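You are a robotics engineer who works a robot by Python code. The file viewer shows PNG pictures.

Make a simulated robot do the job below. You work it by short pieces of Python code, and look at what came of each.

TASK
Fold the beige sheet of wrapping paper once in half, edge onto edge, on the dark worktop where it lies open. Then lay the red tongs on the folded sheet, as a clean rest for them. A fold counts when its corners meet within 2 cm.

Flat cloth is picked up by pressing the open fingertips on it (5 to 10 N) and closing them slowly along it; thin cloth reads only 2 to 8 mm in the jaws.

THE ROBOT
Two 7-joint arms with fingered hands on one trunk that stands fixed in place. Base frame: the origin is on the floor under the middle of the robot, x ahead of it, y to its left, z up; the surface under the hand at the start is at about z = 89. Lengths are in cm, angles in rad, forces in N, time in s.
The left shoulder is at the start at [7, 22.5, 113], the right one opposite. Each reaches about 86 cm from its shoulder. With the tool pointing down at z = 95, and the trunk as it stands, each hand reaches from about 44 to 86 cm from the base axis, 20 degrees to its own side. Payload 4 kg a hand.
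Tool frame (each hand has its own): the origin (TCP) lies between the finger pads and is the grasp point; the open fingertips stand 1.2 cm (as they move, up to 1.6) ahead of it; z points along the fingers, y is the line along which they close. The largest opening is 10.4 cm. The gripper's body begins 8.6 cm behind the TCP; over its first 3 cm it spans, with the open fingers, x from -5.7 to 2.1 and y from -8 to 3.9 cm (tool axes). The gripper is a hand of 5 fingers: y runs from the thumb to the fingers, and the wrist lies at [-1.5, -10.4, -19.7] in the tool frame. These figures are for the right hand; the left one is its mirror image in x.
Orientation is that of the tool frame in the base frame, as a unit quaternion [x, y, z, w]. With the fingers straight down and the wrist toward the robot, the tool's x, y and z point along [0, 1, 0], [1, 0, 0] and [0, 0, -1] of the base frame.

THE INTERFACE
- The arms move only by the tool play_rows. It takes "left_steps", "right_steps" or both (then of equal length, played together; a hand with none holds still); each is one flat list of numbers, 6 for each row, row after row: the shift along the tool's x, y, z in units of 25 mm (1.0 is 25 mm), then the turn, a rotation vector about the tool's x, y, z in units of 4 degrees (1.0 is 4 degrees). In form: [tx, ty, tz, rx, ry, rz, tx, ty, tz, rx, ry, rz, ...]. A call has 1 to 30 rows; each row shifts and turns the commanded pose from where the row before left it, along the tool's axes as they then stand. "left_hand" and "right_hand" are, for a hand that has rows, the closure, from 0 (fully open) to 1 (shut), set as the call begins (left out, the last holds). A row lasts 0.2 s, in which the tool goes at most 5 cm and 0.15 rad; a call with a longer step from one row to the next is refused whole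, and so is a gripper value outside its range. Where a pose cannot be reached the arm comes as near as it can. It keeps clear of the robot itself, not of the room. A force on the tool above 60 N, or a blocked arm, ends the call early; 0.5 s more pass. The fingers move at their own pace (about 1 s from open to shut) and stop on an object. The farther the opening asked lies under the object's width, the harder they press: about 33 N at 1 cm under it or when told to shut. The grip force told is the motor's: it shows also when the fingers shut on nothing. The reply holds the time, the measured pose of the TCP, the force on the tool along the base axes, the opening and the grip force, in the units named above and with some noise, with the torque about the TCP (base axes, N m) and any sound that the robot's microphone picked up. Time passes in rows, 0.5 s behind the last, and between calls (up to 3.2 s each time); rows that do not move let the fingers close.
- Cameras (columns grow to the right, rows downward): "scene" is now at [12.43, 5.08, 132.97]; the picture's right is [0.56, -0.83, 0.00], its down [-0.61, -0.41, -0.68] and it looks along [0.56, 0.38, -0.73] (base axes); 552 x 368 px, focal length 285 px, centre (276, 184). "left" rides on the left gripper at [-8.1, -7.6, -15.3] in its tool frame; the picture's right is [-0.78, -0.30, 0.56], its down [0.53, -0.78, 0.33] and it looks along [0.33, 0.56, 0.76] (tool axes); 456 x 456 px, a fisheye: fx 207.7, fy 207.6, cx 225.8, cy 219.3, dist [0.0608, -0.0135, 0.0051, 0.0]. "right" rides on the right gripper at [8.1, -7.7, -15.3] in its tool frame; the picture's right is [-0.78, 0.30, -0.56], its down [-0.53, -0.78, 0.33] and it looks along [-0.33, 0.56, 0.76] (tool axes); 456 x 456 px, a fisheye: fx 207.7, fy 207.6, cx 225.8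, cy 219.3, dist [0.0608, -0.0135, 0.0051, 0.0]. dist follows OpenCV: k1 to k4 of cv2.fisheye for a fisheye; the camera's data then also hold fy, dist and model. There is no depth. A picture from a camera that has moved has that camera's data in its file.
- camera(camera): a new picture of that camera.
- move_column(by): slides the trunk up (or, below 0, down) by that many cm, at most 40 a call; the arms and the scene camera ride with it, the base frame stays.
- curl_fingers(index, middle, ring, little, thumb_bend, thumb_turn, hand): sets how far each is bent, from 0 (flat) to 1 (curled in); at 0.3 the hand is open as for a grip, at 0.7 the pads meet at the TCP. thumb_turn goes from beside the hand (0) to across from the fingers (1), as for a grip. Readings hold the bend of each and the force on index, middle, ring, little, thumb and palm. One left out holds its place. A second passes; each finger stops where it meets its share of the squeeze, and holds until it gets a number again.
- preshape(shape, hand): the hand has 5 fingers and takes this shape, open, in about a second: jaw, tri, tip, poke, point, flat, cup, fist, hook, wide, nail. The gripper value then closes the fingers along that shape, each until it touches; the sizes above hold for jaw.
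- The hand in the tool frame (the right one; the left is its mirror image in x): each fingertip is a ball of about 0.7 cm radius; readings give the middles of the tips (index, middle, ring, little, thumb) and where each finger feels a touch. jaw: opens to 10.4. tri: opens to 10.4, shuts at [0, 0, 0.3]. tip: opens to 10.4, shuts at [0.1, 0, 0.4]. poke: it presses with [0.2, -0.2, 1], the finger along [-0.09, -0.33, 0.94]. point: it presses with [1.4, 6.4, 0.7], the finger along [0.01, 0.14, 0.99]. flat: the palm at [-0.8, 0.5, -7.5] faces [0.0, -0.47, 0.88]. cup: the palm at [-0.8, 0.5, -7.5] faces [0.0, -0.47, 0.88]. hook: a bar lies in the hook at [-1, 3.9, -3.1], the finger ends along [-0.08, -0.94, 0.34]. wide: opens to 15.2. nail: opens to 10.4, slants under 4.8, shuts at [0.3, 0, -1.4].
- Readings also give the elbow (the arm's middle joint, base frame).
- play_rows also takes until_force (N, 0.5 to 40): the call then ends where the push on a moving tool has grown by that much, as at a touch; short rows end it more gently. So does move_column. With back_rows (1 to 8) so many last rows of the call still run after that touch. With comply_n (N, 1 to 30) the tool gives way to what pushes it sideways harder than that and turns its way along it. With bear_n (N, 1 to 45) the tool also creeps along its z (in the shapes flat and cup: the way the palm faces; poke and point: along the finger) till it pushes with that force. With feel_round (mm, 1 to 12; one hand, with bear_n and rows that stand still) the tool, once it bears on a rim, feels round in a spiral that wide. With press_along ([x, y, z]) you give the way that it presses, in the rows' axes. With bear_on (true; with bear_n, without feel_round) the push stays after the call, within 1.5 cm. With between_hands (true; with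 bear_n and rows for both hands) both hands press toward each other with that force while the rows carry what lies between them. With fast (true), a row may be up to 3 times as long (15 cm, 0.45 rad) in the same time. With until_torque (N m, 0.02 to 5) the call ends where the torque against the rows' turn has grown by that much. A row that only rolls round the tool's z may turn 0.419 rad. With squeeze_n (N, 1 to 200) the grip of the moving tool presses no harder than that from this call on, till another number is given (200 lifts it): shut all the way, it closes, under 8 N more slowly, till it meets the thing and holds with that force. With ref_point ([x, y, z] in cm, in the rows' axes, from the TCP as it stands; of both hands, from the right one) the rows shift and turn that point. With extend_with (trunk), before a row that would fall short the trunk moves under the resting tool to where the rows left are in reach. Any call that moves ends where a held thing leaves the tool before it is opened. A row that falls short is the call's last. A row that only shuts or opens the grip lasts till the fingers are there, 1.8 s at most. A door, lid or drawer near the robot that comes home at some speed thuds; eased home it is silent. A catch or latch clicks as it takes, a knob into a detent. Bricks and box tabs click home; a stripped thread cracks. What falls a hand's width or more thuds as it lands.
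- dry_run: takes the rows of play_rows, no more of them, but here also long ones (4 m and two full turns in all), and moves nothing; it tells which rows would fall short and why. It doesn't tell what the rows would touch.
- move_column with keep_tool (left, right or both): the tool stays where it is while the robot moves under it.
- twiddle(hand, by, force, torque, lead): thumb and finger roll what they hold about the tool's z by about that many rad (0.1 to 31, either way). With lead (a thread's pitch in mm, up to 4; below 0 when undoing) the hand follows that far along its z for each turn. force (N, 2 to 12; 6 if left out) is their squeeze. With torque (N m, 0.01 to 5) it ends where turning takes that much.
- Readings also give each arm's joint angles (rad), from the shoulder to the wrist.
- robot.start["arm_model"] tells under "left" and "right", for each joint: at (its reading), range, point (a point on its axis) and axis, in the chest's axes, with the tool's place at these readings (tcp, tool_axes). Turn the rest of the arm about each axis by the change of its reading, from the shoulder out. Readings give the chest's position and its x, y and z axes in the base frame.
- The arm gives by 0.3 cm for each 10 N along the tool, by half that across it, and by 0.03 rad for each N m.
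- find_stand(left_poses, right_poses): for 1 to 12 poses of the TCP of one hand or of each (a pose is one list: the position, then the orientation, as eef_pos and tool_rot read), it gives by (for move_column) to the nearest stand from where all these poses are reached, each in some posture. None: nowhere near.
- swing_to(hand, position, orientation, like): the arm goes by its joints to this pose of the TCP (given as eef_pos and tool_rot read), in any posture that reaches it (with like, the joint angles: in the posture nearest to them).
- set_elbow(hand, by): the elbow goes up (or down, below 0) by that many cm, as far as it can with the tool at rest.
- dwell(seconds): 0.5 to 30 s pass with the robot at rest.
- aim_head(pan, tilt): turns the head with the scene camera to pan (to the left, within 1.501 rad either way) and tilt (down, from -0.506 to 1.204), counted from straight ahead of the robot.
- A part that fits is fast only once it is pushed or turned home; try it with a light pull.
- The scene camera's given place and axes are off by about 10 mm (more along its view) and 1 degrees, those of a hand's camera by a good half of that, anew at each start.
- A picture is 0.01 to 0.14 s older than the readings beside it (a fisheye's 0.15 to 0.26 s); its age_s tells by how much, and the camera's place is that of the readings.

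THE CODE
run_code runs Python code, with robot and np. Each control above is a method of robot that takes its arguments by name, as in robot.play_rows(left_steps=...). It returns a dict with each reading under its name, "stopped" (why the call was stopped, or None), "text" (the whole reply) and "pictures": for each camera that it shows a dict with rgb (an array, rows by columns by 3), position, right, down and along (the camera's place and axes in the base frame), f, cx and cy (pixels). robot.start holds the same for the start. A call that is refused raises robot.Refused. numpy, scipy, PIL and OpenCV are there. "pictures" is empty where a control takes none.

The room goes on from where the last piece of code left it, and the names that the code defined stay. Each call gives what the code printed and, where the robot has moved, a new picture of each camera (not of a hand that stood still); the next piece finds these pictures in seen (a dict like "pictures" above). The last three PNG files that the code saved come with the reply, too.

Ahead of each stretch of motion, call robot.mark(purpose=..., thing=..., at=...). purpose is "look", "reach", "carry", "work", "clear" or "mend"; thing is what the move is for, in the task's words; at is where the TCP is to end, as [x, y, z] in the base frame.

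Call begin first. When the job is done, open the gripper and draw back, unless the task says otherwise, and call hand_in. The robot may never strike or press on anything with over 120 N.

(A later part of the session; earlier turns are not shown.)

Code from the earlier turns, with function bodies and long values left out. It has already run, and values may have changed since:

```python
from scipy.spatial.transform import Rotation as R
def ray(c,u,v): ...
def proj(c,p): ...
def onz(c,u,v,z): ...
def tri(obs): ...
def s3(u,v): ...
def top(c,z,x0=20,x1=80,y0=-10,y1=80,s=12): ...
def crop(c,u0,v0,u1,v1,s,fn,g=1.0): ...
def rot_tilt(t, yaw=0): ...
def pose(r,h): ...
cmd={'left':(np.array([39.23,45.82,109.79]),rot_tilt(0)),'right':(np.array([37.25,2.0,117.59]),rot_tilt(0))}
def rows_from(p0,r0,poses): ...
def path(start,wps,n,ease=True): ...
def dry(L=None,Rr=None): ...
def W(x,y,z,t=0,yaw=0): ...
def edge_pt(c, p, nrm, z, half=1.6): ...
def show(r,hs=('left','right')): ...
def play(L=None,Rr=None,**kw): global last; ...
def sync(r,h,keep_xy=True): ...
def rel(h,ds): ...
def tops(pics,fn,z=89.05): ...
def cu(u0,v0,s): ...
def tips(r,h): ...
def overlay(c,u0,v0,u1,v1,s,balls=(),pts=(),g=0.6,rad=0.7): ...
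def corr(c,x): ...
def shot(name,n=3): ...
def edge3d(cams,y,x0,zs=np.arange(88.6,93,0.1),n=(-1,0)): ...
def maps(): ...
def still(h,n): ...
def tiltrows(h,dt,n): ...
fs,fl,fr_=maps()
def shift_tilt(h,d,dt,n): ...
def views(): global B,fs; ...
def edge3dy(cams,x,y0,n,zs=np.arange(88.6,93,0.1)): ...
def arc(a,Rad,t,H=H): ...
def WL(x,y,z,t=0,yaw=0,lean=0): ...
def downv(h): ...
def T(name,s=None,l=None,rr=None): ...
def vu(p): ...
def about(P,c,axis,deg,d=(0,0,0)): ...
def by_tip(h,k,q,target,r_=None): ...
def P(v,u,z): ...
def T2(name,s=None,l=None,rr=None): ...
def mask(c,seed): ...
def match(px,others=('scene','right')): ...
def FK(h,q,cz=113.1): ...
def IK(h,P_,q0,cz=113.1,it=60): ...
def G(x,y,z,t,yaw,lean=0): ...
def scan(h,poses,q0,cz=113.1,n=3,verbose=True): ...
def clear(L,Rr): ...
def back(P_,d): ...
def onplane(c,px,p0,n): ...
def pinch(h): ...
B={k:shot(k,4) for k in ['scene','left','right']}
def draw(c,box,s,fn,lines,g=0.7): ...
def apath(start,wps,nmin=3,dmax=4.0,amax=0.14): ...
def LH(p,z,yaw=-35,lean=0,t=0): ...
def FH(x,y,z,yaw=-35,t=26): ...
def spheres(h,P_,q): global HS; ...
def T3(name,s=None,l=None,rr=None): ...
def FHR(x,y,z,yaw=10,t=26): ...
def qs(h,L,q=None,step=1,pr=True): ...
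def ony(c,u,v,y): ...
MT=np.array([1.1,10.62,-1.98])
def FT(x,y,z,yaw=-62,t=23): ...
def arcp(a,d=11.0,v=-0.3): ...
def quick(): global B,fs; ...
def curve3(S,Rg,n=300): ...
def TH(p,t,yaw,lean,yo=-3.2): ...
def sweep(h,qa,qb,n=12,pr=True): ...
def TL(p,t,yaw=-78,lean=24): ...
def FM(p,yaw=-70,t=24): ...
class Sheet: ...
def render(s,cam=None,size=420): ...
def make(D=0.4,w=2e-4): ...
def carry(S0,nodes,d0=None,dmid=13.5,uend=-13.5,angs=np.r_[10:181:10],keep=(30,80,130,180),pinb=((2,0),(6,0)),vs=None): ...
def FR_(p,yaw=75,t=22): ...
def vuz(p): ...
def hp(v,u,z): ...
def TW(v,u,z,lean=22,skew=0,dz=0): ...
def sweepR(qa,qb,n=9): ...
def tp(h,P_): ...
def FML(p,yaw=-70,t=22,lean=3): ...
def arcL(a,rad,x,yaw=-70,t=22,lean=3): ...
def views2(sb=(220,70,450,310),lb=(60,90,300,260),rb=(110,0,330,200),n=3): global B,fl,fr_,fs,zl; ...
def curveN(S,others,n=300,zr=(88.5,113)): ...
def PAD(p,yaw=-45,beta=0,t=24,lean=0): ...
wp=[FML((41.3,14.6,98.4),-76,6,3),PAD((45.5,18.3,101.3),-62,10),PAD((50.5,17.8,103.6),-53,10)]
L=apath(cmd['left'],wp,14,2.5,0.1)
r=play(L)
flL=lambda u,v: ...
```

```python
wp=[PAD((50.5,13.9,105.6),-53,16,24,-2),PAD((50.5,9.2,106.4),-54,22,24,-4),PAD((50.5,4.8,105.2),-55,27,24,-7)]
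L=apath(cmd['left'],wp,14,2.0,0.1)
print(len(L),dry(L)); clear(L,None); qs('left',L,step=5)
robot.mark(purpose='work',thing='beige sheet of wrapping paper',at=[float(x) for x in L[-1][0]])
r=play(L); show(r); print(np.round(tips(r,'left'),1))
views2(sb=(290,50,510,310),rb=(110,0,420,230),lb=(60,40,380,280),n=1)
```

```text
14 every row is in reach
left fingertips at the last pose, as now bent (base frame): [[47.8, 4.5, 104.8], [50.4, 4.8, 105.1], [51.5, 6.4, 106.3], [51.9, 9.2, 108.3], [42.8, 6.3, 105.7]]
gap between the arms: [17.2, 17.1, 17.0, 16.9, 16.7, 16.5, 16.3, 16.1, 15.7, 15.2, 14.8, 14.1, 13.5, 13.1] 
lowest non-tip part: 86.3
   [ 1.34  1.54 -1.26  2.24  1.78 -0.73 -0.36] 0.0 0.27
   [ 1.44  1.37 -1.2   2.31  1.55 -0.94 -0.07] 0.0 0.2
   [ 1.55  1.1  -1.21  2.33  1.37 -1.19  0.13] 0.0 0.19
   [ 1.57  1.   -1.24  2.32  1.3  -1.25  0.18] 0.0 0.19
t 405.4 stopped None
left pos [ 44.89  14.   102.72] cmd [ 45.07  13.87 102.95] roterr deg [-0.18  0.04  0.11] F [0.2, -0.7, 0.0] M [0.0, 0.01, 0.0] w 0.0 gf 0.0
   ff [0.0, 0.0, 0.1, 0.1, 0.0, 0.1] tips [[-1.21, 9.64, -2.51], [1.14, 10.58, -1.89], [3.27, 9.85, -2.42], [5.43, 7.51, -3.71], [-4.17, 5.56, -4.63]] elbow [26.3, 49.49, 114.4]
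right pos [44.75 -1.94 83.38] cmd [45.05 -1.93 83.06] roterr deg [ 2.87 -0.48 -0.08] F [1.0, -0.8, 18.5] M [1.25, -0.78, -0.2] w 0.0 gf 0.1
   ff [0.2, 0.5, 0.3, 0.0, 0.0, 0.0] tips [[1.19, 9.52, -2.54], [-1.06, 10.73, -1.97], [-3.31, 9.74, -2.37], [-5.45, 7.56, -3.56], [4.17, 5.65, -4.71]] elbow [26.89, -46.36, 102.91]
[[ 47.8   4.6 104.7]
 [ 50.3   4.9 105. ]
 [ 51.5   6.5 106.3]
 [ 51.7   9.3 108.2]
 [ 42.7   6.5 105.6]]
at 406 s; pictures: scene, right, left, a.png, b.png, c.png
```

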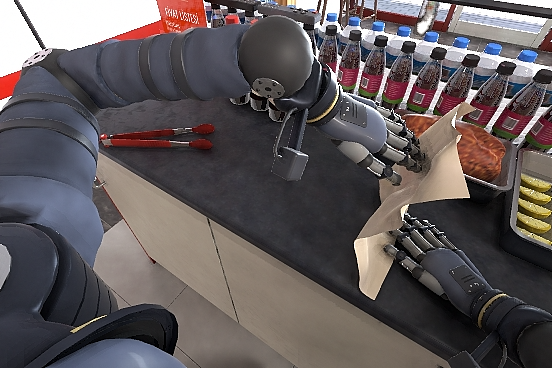

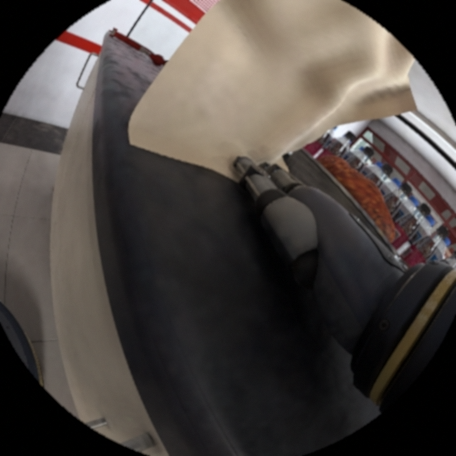

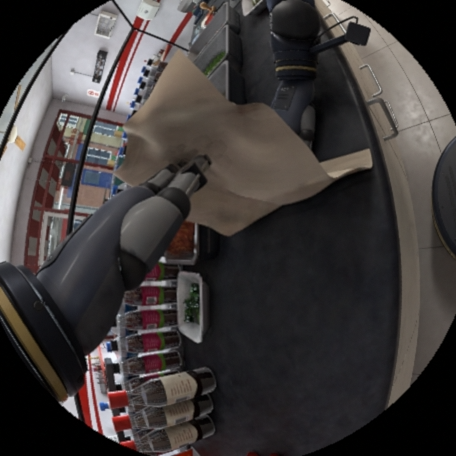

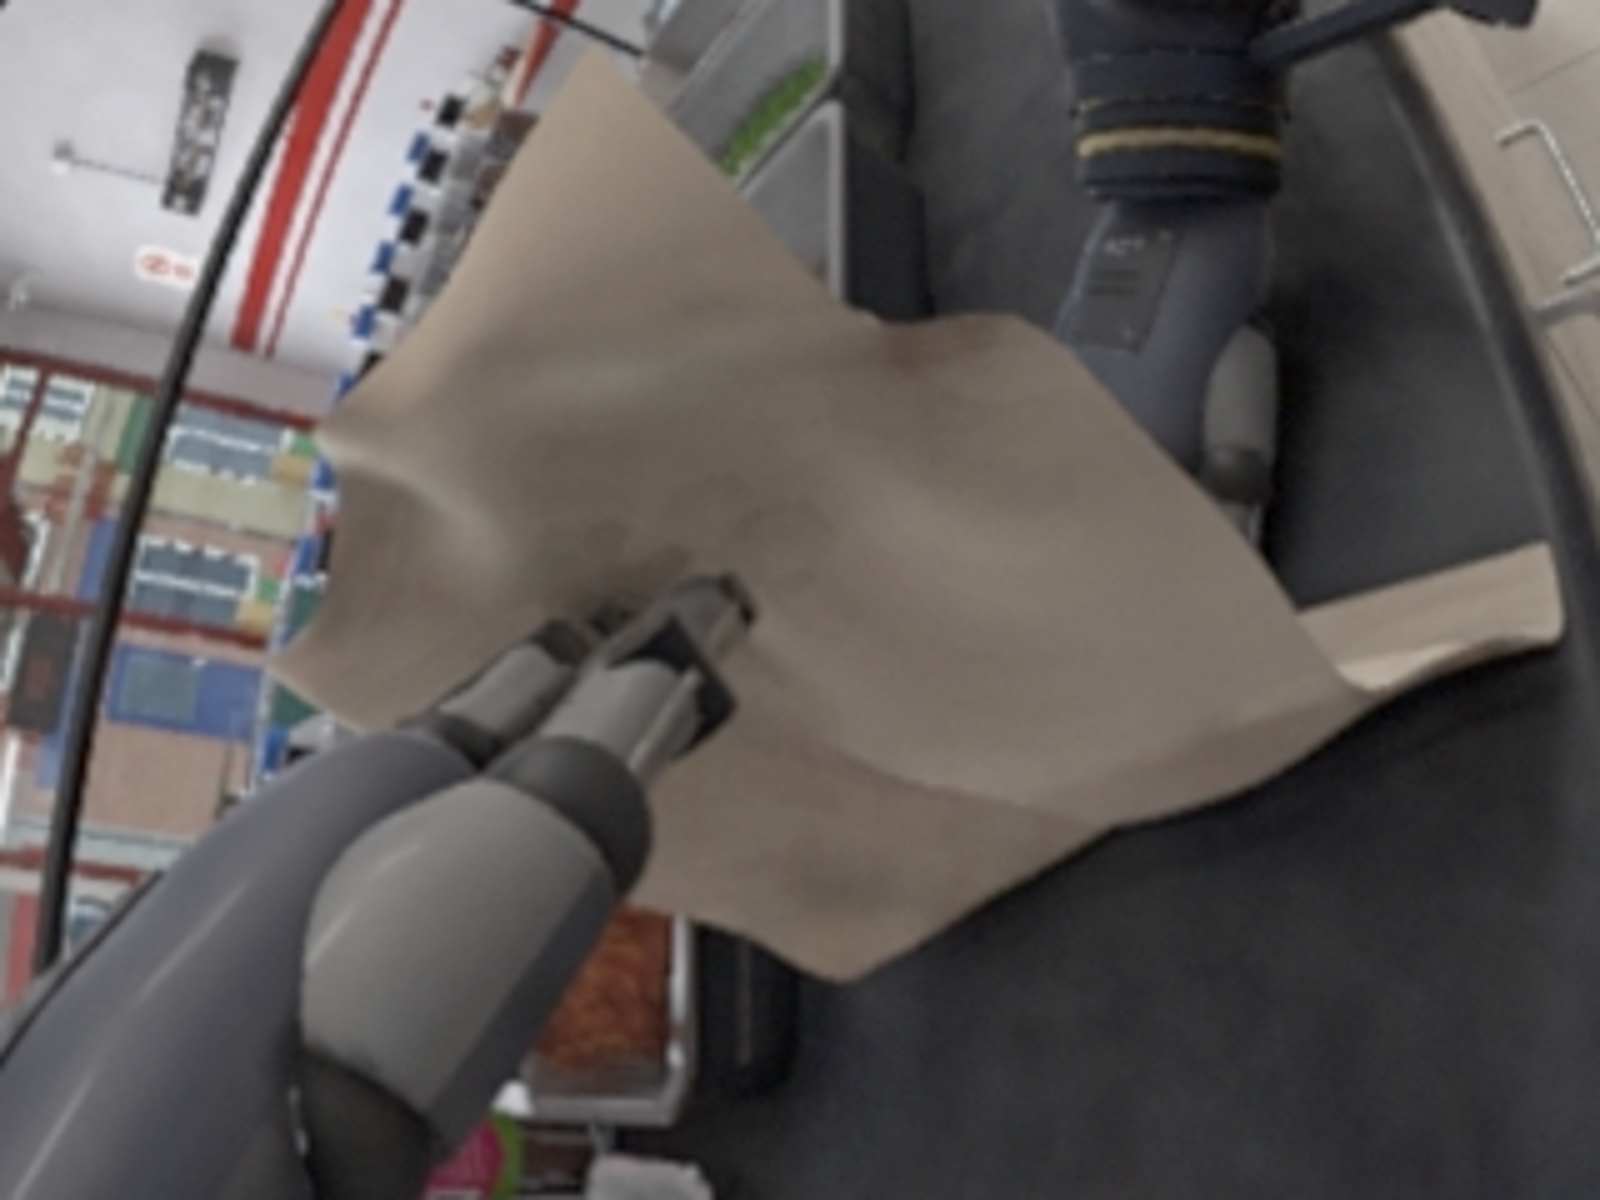

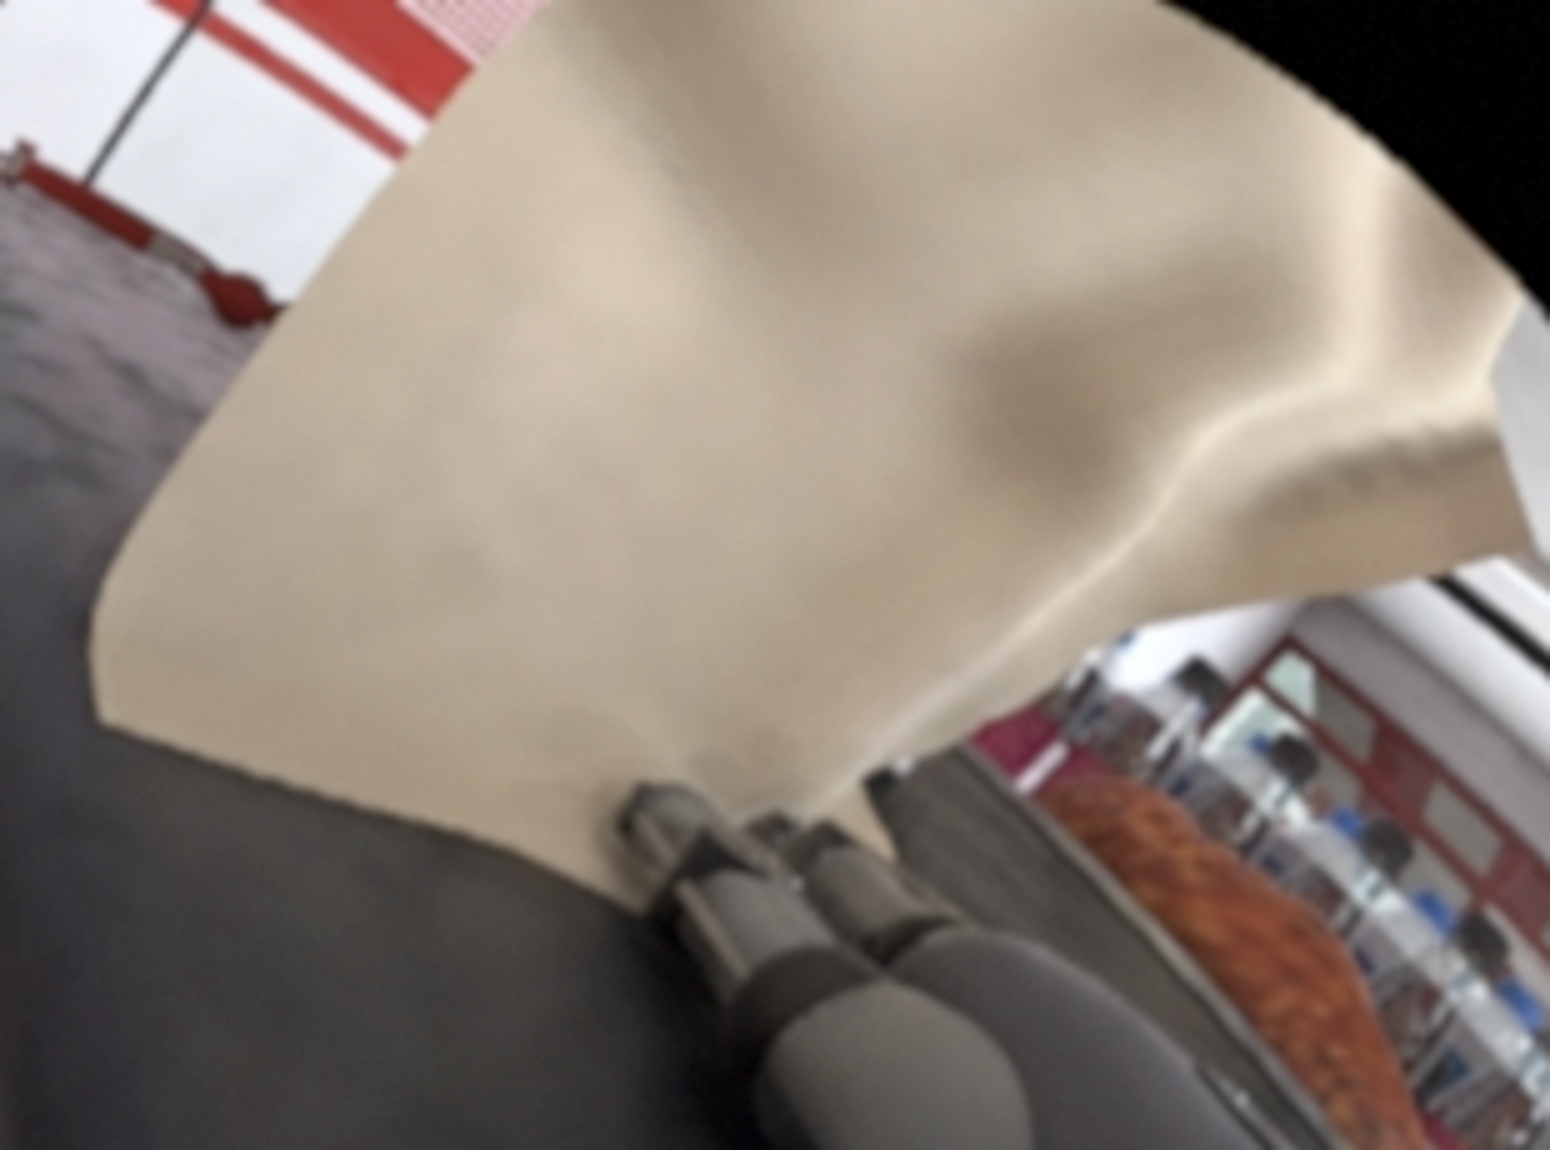

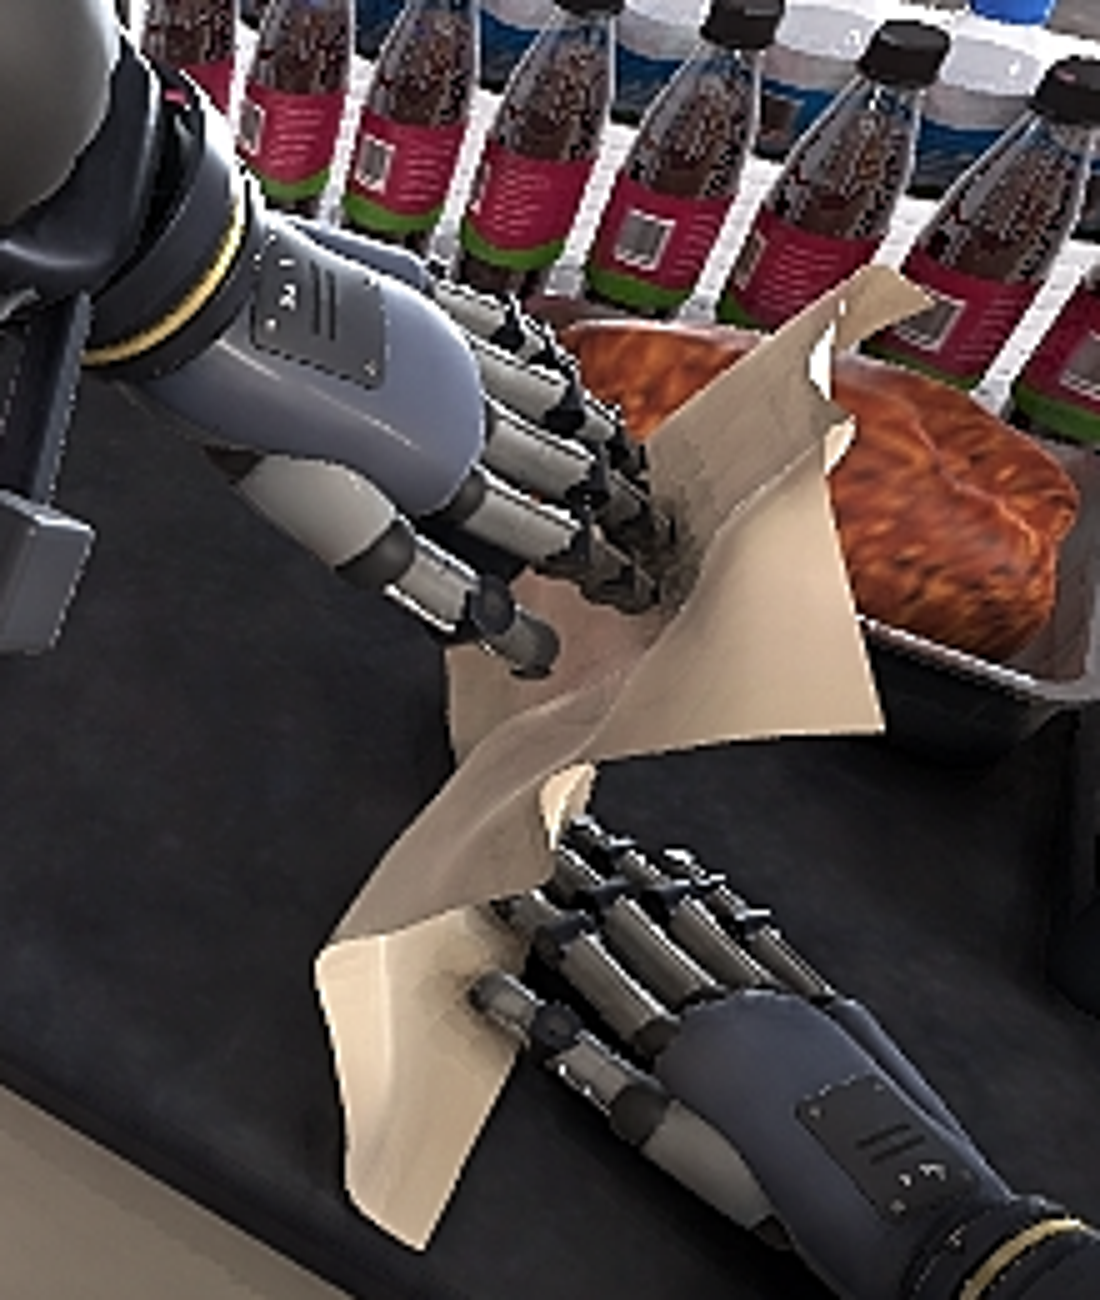

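```python
NLp=T3('NL',(884,732),(590,52),None)
FLp=T3('FL',(935,303),(268,668),(1535,550))
NRp=T3('NR',(422,1250),(1550,545),(100,720))
print('near')
near=curveN([(740,738),(600,757),(545,790),(545,878),(430,918),(330,950),(320,975),(340,1100),(355,1205)],[(B['left'],fl,[(590,52),(720,175),(840,300),(900,322),(1010,313),(1070,350),(1230,530),(1340,680),(1375,692),(1480,650),(1555,635),(1550,545)])])
print('left')
le=curveN([(855,610),(828,470),(850,420),(812,370),(838,300),(870,265)],[(B['left'],fl,[(590,52),(510,180),(430,310),(315,432),(338,490),(325,600),(268,668)])])
print(np.round(tips(r,'left'),1))
```

```text
NL [ 39.7  -1.1 110.3] err 0.3
FL [ 59.5   1.2 110.7] err 5.6
NR [34.1  1.8 89.1] err 0.9
near
(740, 738) [ 38.4   1.4 109.8] [0.3]
(600, 757) [ 37.4   3.7 108.5] [0.2]
(545, 790) [ 37.4   4.5 106.8] [0.2]
(545, 878) [ 37.    3.5 104.3] [0.1]
(430, 918) [ 36.4   5.6 101.6] [0.4]
(330, 950) [36.1  7.6 98.6] [0.1]
(320, 975) [35.7  7.6 97.7] [0.3]
(340, 1100) [34.9  5.7 93.3] [0.2]
(355, 1205) [34.6  4.  88.6] [1.4]
left
(855, 610) [ 43.1   0.1 110.6] [0.3]
(828, 470) [ 46.4   1.8 111.7] [0.3]
(850, 420) [ 49.9   1.7 111.1] [0.]
(812, 370) [ 52.6   2.9 110.6] [0.2]
(838, 300) [ 55.7   3.  111.1] [0.2]
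(870, 265) [ 58.1   2.6 111.2] [0.2]
[[ 47.8   4.6 104.7]
 [ 50.3   4.9 105. ]
 [ 51.5   6.5 106.3]
 [ 51.7   9.3 108.2]
 [ 42.7   6.5 105.6]]
at 406 s; pictures: none, as the robot has not moved
```

```python
def curveLR(pts,camA,fa,camB,fb,poly,dr=(8,50)):
    Rg=np.array(poly,float); tt=np.linspace(0,len(Rg)-1,400)
    c=np.array([fb(*q) for q in np.stack([np.interp(tt,np.arange(len(Rg)),Rg[:,k]) for k in (0,1)],1)])
    for s in pts:
        d=ray(camA,*fa(*s)); ds=np.arange(dr[0],dr[1],0.05); ps=camA['position']+ds[:,None]*d
        e=np.linalg.norm(proj(camB,ps)[:,None]-c[None],axis=-1).min(1); k=e.argmin()
        print(s,np.round(ps[k],1),round(e[k],1),'scene px',np.round((proj(B['scene'],ps[k])-[290,50])*5))
curveLR([(1535,550),(1350,585),(1200,610),(1100,635),(1000,720),(930,755),(868,775)],B['right'],fr_,B['left'],fl,[(268,668),(370,735),(500,820),(630,905),(740,930),(840,985),(950,935),(1110,830),(1260,780),(1375,700)])
curveLR([(640,907),(740,930),(840,985),(950,935),(1040,875)],B['left'],fl,B['right'],fr_,[(1535,550),(1350,585),(1200,610),(1100,635),(1000,720),(930,755),(868,775),(895,860)])
```

```text
(1535, 550) [ 60.6   1.4 111.4] 2.3 scene px [927. 233.]
(1350, 585) [ 59.5   4.3 106.3] 0.3 scene px [748. 362.]
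(1200, 610) [ 58.4   6.5 102.4] 0.3 scene px [629. 447.]
(1100, 635) [57.8  7.9 99.9] 0.2 scene px [561. 498.]
(1000, 720) [57.8  8.3 96.1] 0.1 scene px [519. 570.]
(930, 755) [57.7  9.1 93.9] 0.1 scene px [482. 604.]
(868, 775) [57.1  9.8 92.2] 0.0 scene px [449. 636.]
(640, 907) [57.9  8.  99.5] 0.1 scene px [557. 505.]
(740, 930) [57.8  8.3 95.9] 0.1 scene px [518. 573.]
(840, 985) [57.8  9.8 91.9] 0.1 scene px [453. 630.]
(950, 935) [53.   8.6 91.2] 13.4 scene px [435. 726.]
(1040, 875) [49.6  7.3 90.8] 24.0 scene px [435. 806.]
at 406 s; pictures: none, as the robot has not moved
```

```python
wp=[PAD((50.4,9.4,106.0),-54,22,24,-4),PAD((50.2,14.0,105.0),-53,16,24,-2),PAD((50.0,17.6,102.7),-52,12,24,-1),PAD((50.0,20.0,99.8),-51,8,24,-2)]
L=apath(cmd['left'],wp,14,2.2,0.1)
print(len(L),dry(L)); 
robot.mark(purpose='mend',thing='beige sheet of wrapping paper',at=[float(x) for x in L[-1][0]])
r=play(L); show(r,('left',))
cmd['right']=(pose(r,'right')[0],cmd['right'][1])
def RF(p,yaw=50,t=23,lean=0):
    d=np.array([np.cos(np.radians(yaw)),np.sin(np.radians(yaw)),0])
    q=R.from_rotvec(np.radians(lean)*d)*rot_tilt(t,yaw); return (np.array(p,float)-q.apply(MT*[-1,1,1]),q)
Rr=apath(cmd['right'],[RF((51.0,4.3,91.5),54),RF((51.1,5.6,95.0),53),RF((51.5,10.5,98.3),50,22)],10,2.2,0.1)
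print(len(Rr),dry(None,Rr)); clear(None,Rr)
robot.mark(purpose='reach',thing='beige sheet of wrapping paper',at=[float(x) for x in Rr[-1][0]])
r=play(None,Rr); show(r); print(np.round(tips(r,'left'),1),np.round(tips(r,'right'),1))
views2(sb=(250,70,470,310),rb=(70,20,370,260),lb=(80,50,400,280),n=1)
```

```text
14 every row is in reach
left fingertips at the last pose, as now bent (base frame): [[47.4, 19.4, 99.7], [49.9, 20.0, 99.7], [50.9, 22.0, 100.2], [51.0, 25.4, 101.0], [42.2, 21.1, 100.2]]
t 409.1 stopped None
left pos [43.59 27.21 94.52] cmd [43.68 27.11 94.67] roterr deg [ 0.18 -0.16  0.38] F [0.3, 0.4, -0.7] M [0.03, 0.0, -0.07] w 0.0 gf 0.1
   ff [0.1, 0.1, 0.1, 0.0, 0.0, 0.1] tips [[-1.21, 9.64, -2.51], [1.14, 10.58, -1.89], [3.27, 9.85, -2.42], [5.43, 7.51, -3.71], [-4.17, 5.56, -4.63]] elbow [7.29, 55.57, 114.66]
10 every row is in reach
right fingertips at the last pose, as now bent (base frame): [[48.9, 11.1, 97.2], [51.3, 10.5, 97.0], [52.4, 8.4, 97.1], [52.6, 5.0, 97.5], [43.9, 9.5, 97.8]]
gap between the arms: [15.8, 15.3, 14.6, 13.5, 12.3, 11.1, 9.9, 8.6, 7.6, 6.9] 
lowest non-tip part: 87.3
t 411.9 stopped None
left pos [43.7 27.3 94.5] cmd [43.68 27.11 94.67] roterr deg [0.25 0.08 0.11] F [0.4, 0.1, 1.1] M [0.05, 0.02, 0.05] w 0.0 gf 0.1
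   ff [0.0, 0.0, 0.0, 0.1, 0.0, 0.0] tips [[-1.21, 9.64, -2.51], [1.14, 10.58, -1.89], [3.27, 9.85, -2.42], [5.43, 7.51, -3.71], [-4.17, 5.56, -4.63]] elbow [7.2, 55.82, 114.46]
right pos [44.77  4.3  91.22] cmd [44.8   4.23 92.49] roterr deg [-0.31 -0.4   0.22] F [0.2, 0.4, -0.3] M [0.01, -0.02, 0.03] w 0.02 gf 0.1
   ff [0.0, 0.1, 0.0, 0.0, 0.0, 0.1] tips [[1.15, 9.57, -2.39], [-1.02, 10.58, -1.97], [-3.2, 9.86, -2.4], [-5.45, 7.56, -3.56], [4.05, 5.68, -4.71]] elbow [32.61, -40.48, 103.67]
[[ 47.5  19.5  99.6]
 [ 50.   20.2  99.6]
 [ 51.1  22.1 100.1]
 [ 51.1  25.5 100.9]
 [ 42.3  21.2 100. ]] [[48.9 11.2 97. ]
 [51.3 10.7 97. ]
 [52.5  8.6 97.2]
 [52.5  5.2 97.4]
 [43.9  9.6 97.7]]
at 412 s; pictures: scene, right, left, a.png, b.png, c.png
```

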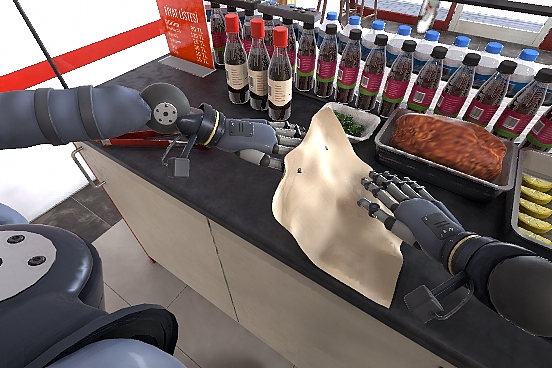

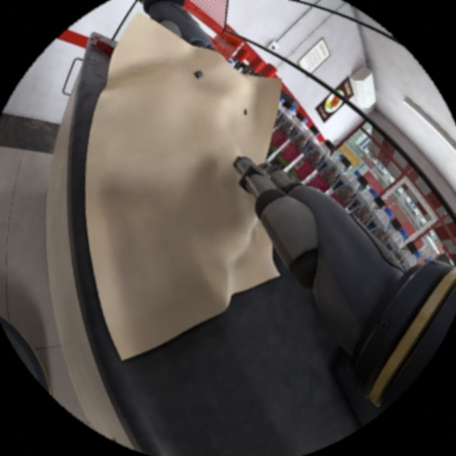

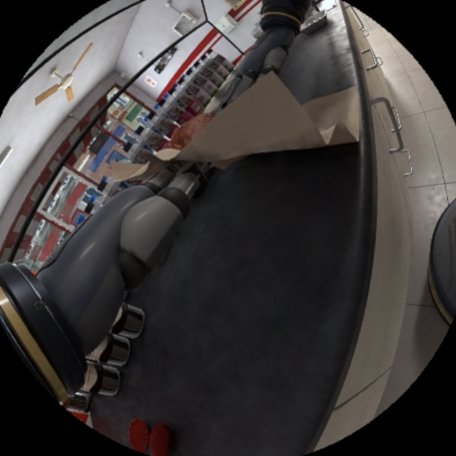

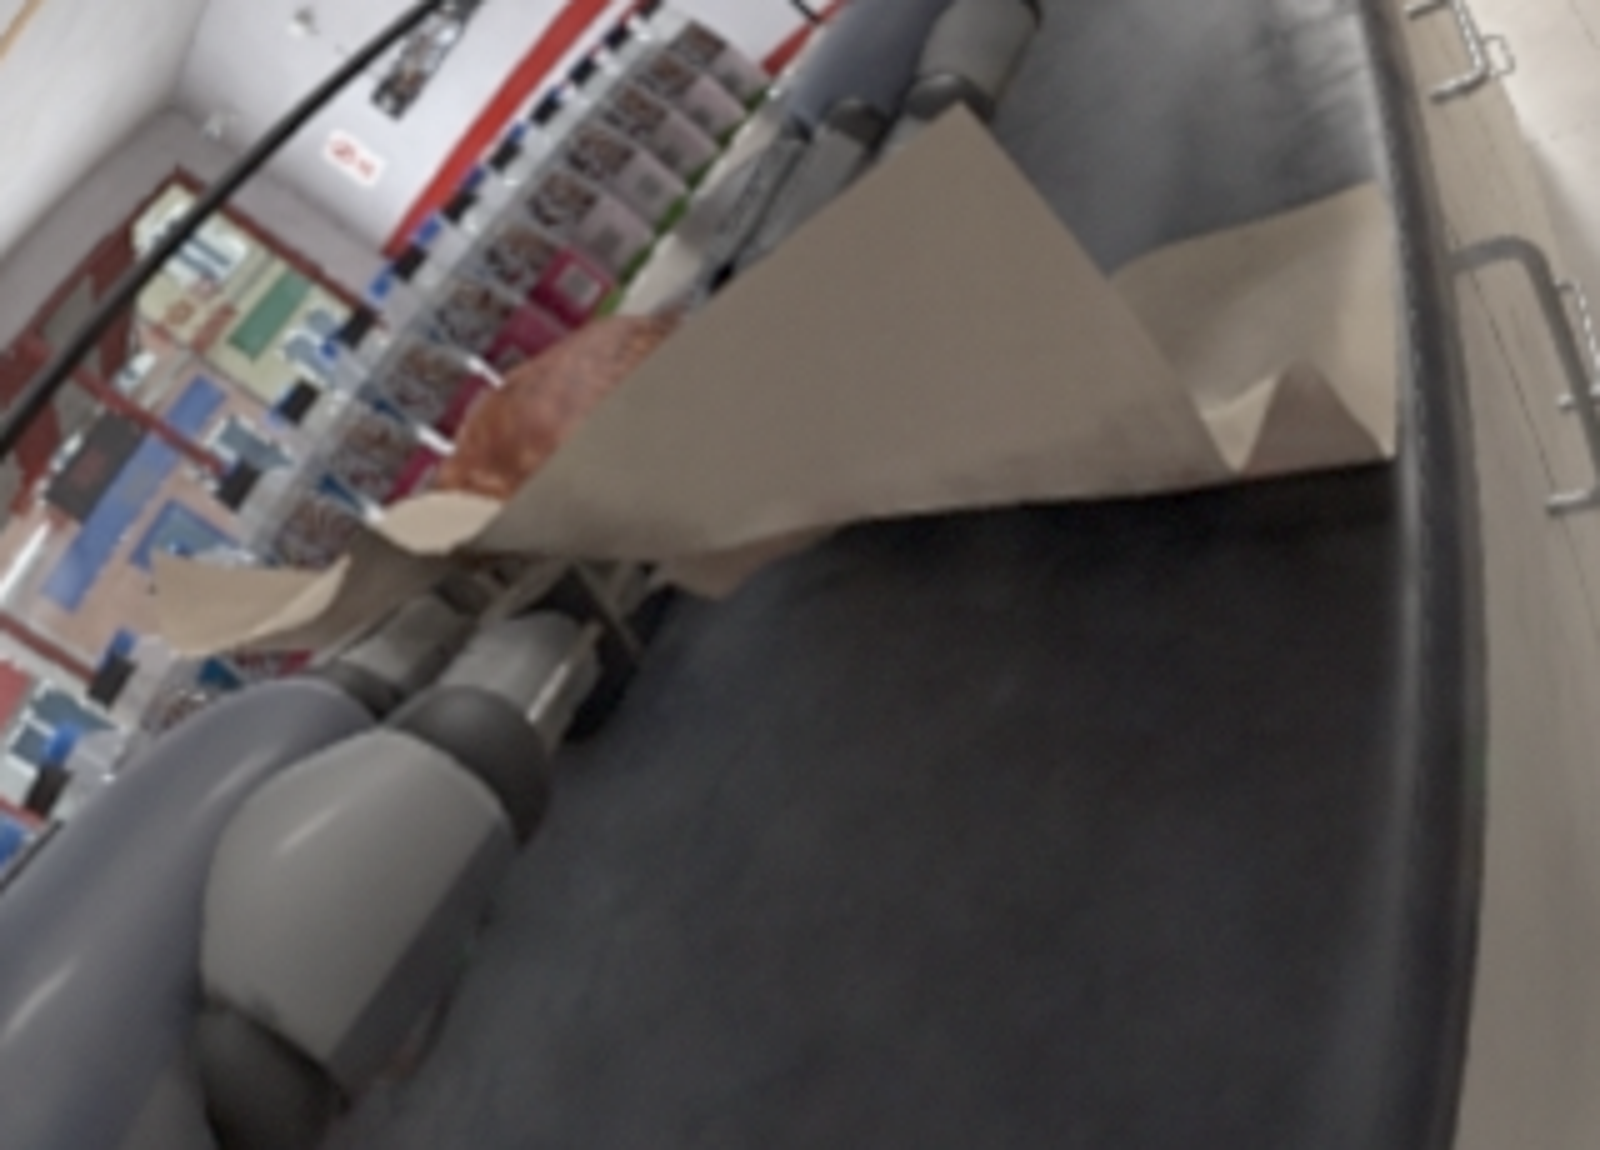

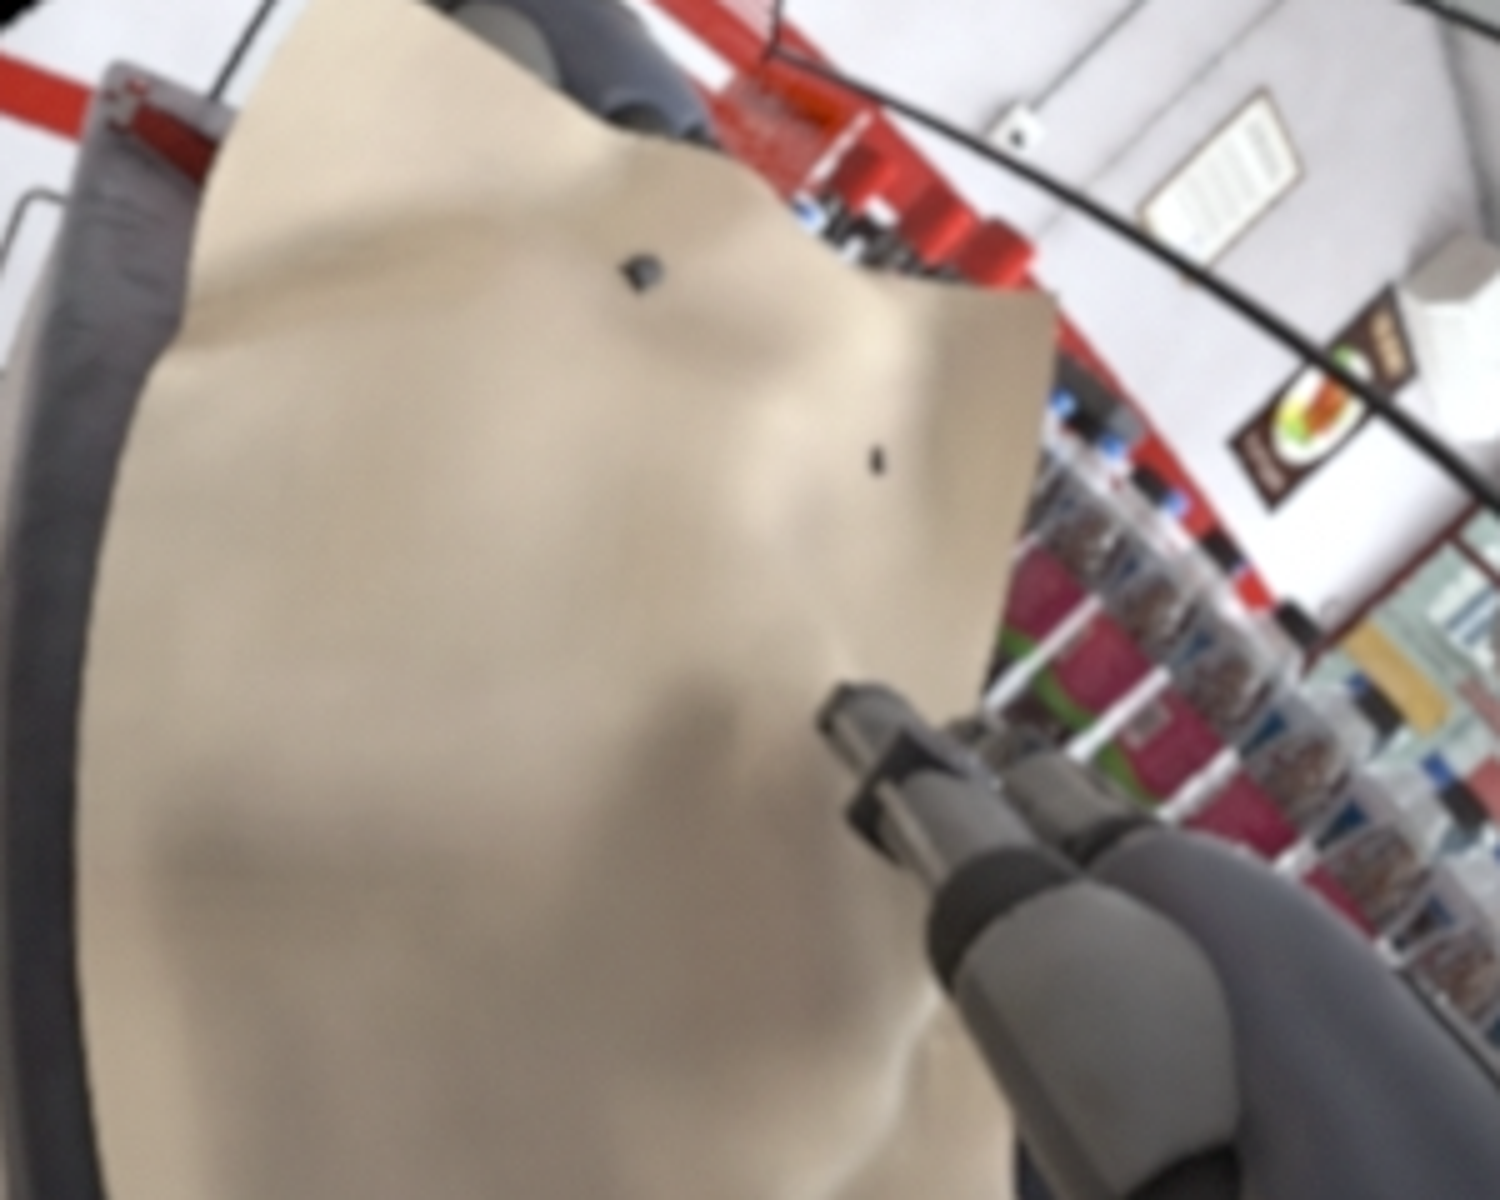

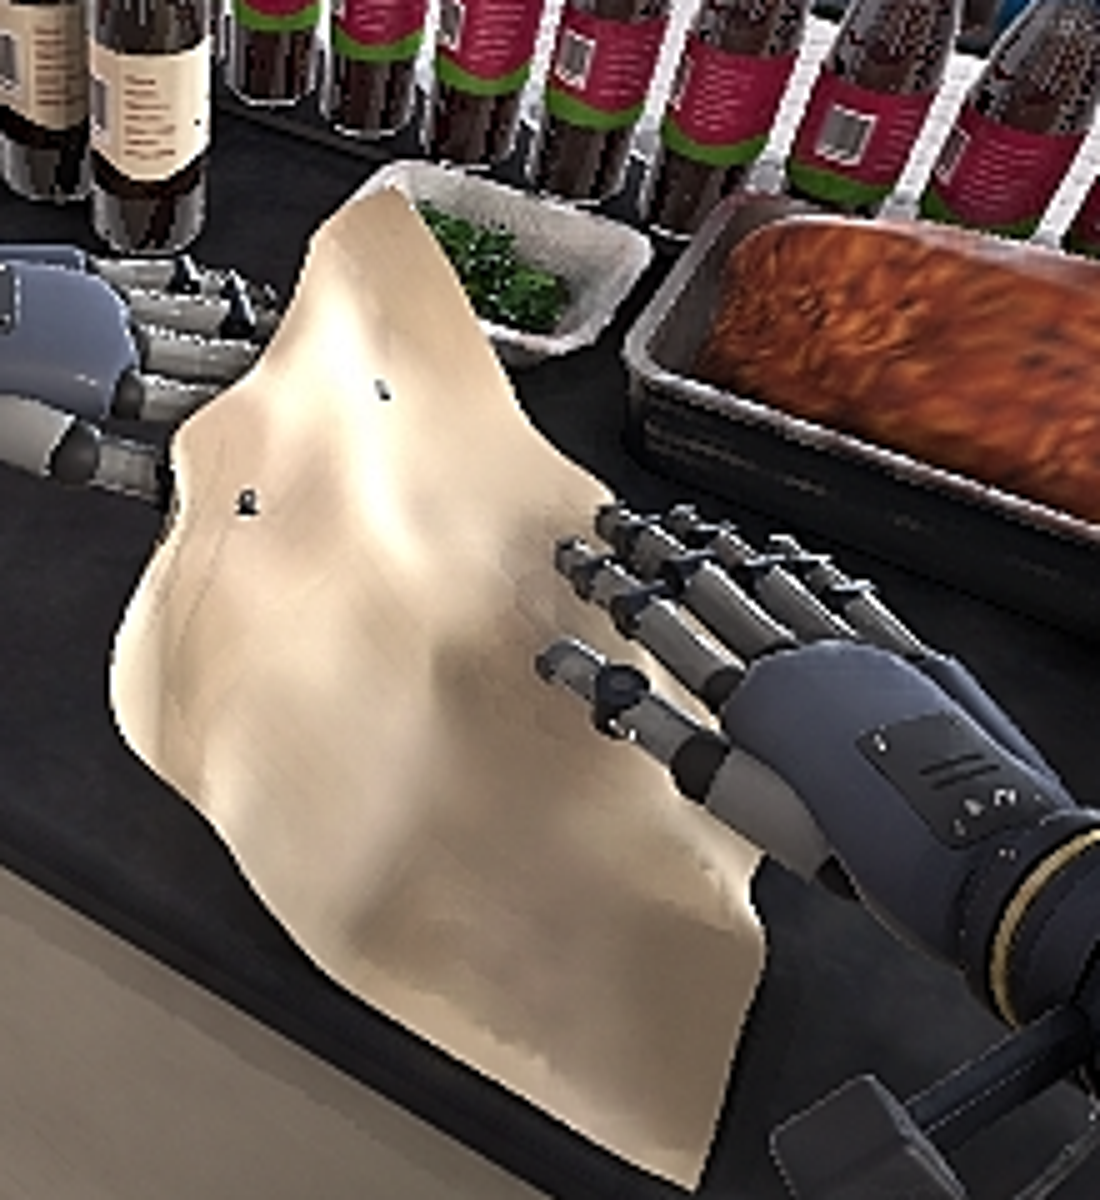

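```python
cmd['right']=(pose(r,'right')[0],cmd['right'][1])
idn=lambda u,v:(u,v)
def T4(name,s=None,l=None,rr=None):
    o=[]
    if s: o.append((B['scene'],*s))
    if l: o.append((B['left'],*l))
    if rr: o.append((B['right'],*rr))
    p,e=tri(o); print(name,np.round(p,1),'err',np.round(np.abs(e).max(),1)); return p
NLp=T4('NL',fs(175,530),fl(960,100),(139.5,13))
FLp=T3('FL',(397,185),(157,553),(1058,296))
NRp=T4('NR',fs(694,1191),fl(1376,182),(121.5,360))
crop(B['right'],60,180,340,380,5,'e.png',0.8)
print('FR',np.round(onz(B['right'],279,276,89.3),1))
print('near')
near=curveN([(118,630),(118,730),(170,785),(225,845),(300,955),(400,1025),(550,1110)],[(B['left'],fl,[(960,100),(1100,270),(1240,470),(1300,360),(1392,460),(1395,300),(1376,182)]),(B['right'],idn,[(139.5,13),(122,35),(110,65),(106,87),(99,97),(89,135),(85,190),(91,260),(105,320),(121.5,360)])])
print('far')
far=curveN([(450,280),(520,400),(560,455),(610,500)],[(B['right'],fr_,[(1058,296),(1040,450),(1005,610),(980,720),(990,900),(1015,1100),(1015,1200)])])
print('left')
le=curveN([(175,440),(240,385),(280,320),(315,235)],[(B['left'],fl,[(960,100),(700,300),(500,515),(440,550),(375,530),(345,580),(300,625),(190,655),(160,620),(157,553)]),(B['right'],fr_,[(410,0),(600,125),(700,145),(760,190),(850,265),(950,285),(1058,296)])])
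```

```text
NL [ 34.4  19.8 103.3] err 24.0
FL [ 52.7  21.4 106.7] err 1.7
NR [34.  -0.3 89.4] err 2.5
FR [55.8  1.5 89.3]
near
(118, 630) [ 33.6  20.1 102.7] [5.5 1.3]
(118, 730) [33.4 20.1 98.1] [0.7 1.8]
(170, 785) [33.8 18.3 96. ] [1.1 0.8]
(225, 845) [33.4 16.  95.1] [0.2 0.6]
(300, 955) [33.7 13.1 90.5] [1.8 2.9]
(400, 1025) [34.3  9.4 88.5] [1.6 0.4]
(550, 1110) [33.9  4.1 89.4] [1.  0.4]
far
(450, 280) [ 52.5  18.7 104. ] [0.1]
(520, 400) [55.1 15.9 98. ] [0.1]
(560, 455) [55.2 13.9 96. ] [0.1]
(610, 500) [56.  11.7 94.1] [0.1]
left
(175, 440) [ 41.3  23.  102.8] [1.2 1.7]
(240, 385) [ 44.2  22.3 103.4] [1.2 1.3]
(280, 320) [ 47.8  22.9 103.5] [0.9 0.8]
(315, 235) [ 50.9  23.4 105. ] [0.6 0.7]
at 412 s; pictures: e.png
```

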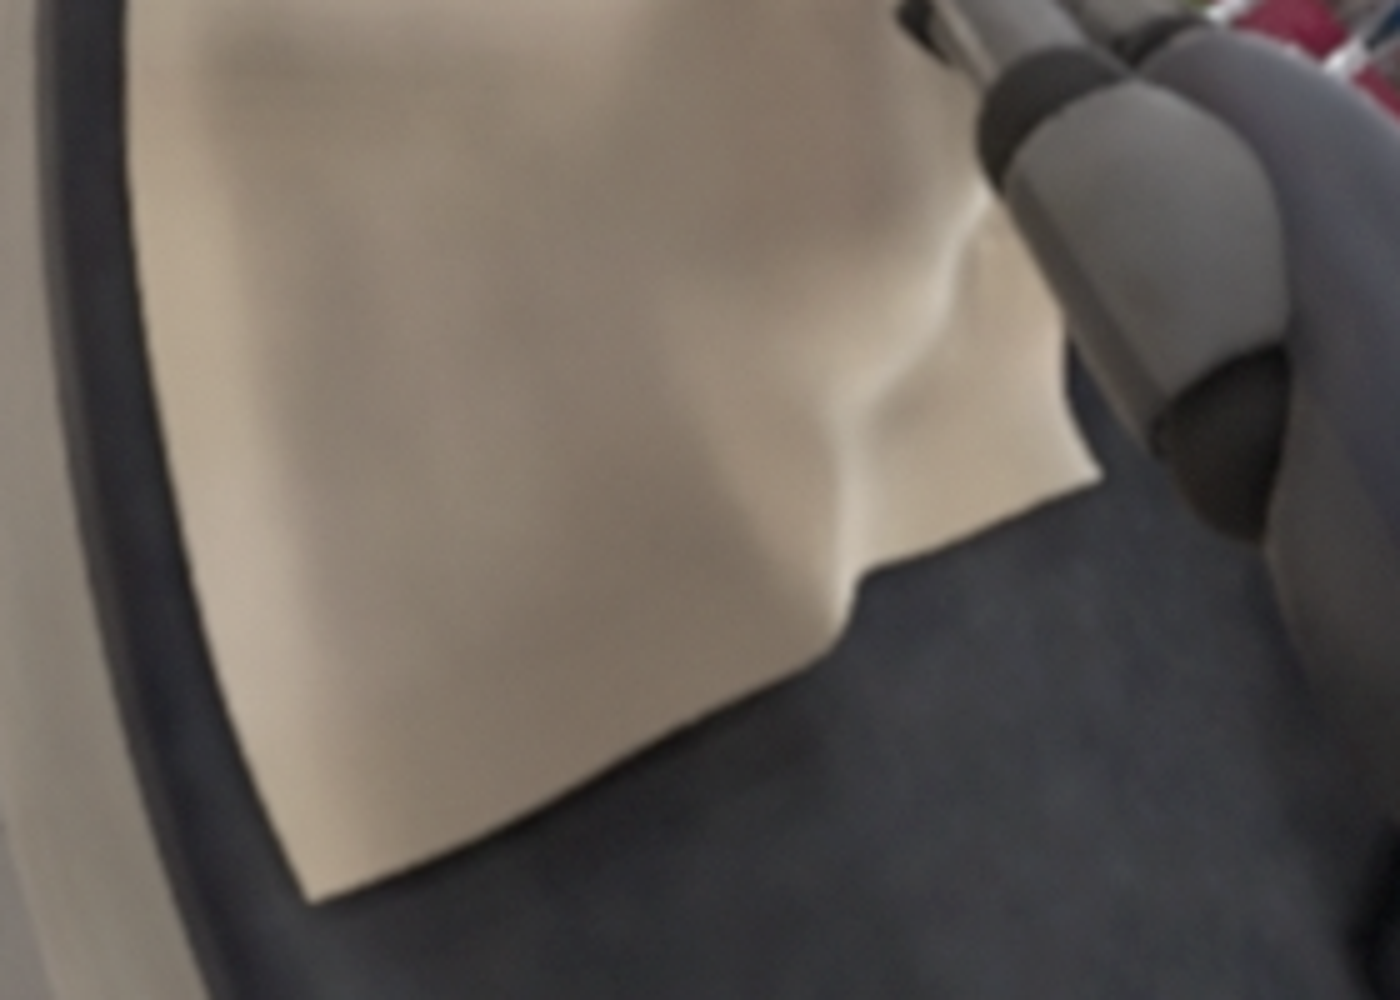

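```python
n=12
Rr=path(cmd['right'],[RF((51.3,12.0,95.0),46,23),RF((51.2,12.9,92.5),44,24),RF((51.2,13.3,90.6),43,24)],n)
L=path(cmd['left'],[PAD((50.0,19.8,99.2),-51,9,24,-2),PAD((50.0,19.2,97.6),-51,10,24,-2)],n)
print(dry(L,Rr)); clear(L,Rr); qs('right',Rr,step=6)
robot.mark(purpose='work',thing='beige sheet of wrapping paper',at=[float(x) for x in Rr[-1][0]])
r=play(L,Rr); show(r)
r=play(None,[cmd['right']]*6,bear_n=16,bear_on=True,press_along=[float(x) for x in cmd['right'][1].inv().apply([0,0,-1])]); show(r)
cmd['right']=(pose(r,'right')[0],cmd['right'][1])
print(np.round(tips(r,'left'),1),np.round(tips(r,'right'),1))
views2(sb=(250,80,470,330),rb=(70,20,370,300),lb=(80,50,400,280),n=1)
```

```text
right hand would fall short: row 7, 8, 9, 10, 11 (row 7: joint 5 at its end (1 is at the shoulder); short by 0.6 cm and 0.0 rad; another posture of the arm reaches the last pose; with extend_with the robot looks for a place from which the rows are in reach)
left fingertips at the last pose, as now bent (base frame): [[47.3, 18.6, 97.4], [49.9, 19.2, 97.5], [50.9, 21.2, 98.0], [51.0, 24.5, 99.0], [42.2, 20.3, 98.0]]
right fingertips at the last pose, as now bent (base frame): [[48.7, 14.1, 90.6], [51.0, 13.2, 90.7], [51.9, 11.0, 90.7], [51.6, 7.6, 90.9], [43.5, 13.1, 91.1]]
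gap between the arms: [6.9, 6.6, 6.3, 6.1, 5.8, 5.7, 5.7, 5.8, 5.9, 6.1, 6.4, 6.5] 
lowest non-tip part: 80.2
   [ 1.04  0.61 -1.33  2.23 -2.66  0.97 -2.32] 0.0 0.2
   [ 0.59  0.4  -1.04  2.19 -2.86  1.12 -2.58] 1.08 0.0
   [ 0.43  0.32 -0.98  2.14 -2.86  1.08 -2.67] 5.68 0.0
t 413.8 stopped None
left pos [43.71 26.69 93.41] cmd [43.68 26.49 92.73] roterr deg [-0.23 -0.13  0.31] F [0.2, 0.3, 0.2] M [0.04, -0.02, -0.02] w 0.0 gf 0.0
   ff [0.0, 0.0, 0.0, 0.1, 0.1, 0.0] tips [[-1.14, 9.58, -2.39], [1.14, 10.58, -1.89], [3.27, 9.85, -2.42], [5.43, 7.51, -3.71], [-4.17, 5.56, -4.63]] elbow [7.68, 55.5, 114.23]
right pos [44.04  6.56 88.25] cmd [43.94  8.04 84.47] roterr deg [-0.34  0.5   2.48] F [-0.8, 1.0, 0.3] M [0.04, -0.02, -0.05] w 0.02 gf 0.1
   ff [0.0, 0.0, 0.1, 0.0, 0.1, 0.0] tips [[1.23, 9.57, -2.51], [-1.02, 10.58, -1.97], [-3.2, 9.86, -2.4], [-5.45, 7.56, -3.56], [4.05, 5.68, -4.71]] elbow [26.35, -34.91, 90.23]
t 414.6 stopped None
left pos [43.7  26.72 93.4 ] cmd [43.68 26.49 92.73] roterr deg [-0.23 -0.13  0.31] F [-0.5, -0.2, -0.4] M [0.03, 0.03, 0.01] w 0.0 gf 0.0
   ff [0.0, 0.0, 0.0, 0.1, 0.1, 0.1] tips [[-1.26, 9.62, -2.42], [1.14, 10.58, -1.89], [3.27, 9.85, -2.42], [5.43, 7.51, -3.71], [-4.17, 5.56, -4.63]] elbow [8.02, 55.68, 114.37]
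right pos [44.08  6.49 87.55] cmd [43.94  8.04 84.47] roterr deg [-0.27  0.44  2.64] F [0.0, -0.2, 0.8] M [0.02, -0.02, 0.01] w 0.02 gf 0.0
   ff [0.0, 0.1, 0.0, 0.0, 0.0, 0.1] tips [[1.23, 9.57, -2.51], [-1.02, 10.58, -1.97], [-3.2, 9.86, -2.4], [-5.45, 7.56, -3.56], [4.05, 5.68, -4.71]] elbow [25.81, -34.94, 90.41]
[[47.5 18.8 98.2]
 [50.  19.5 98.3]
 [51.1 21.4 98.9]
 [51.1 24.8 99.8]
 [42.3 20.5 98.8]] [[48.6 12.9 93.7]
 [51.1 12.1 93.6]
 [52.  10.  93.7]
 [51.8  6.6 93.8]
 [43.5 11.7 94.1]]
at 415 s; pictures: scene, right, left, a.png, b.png, c.png
```

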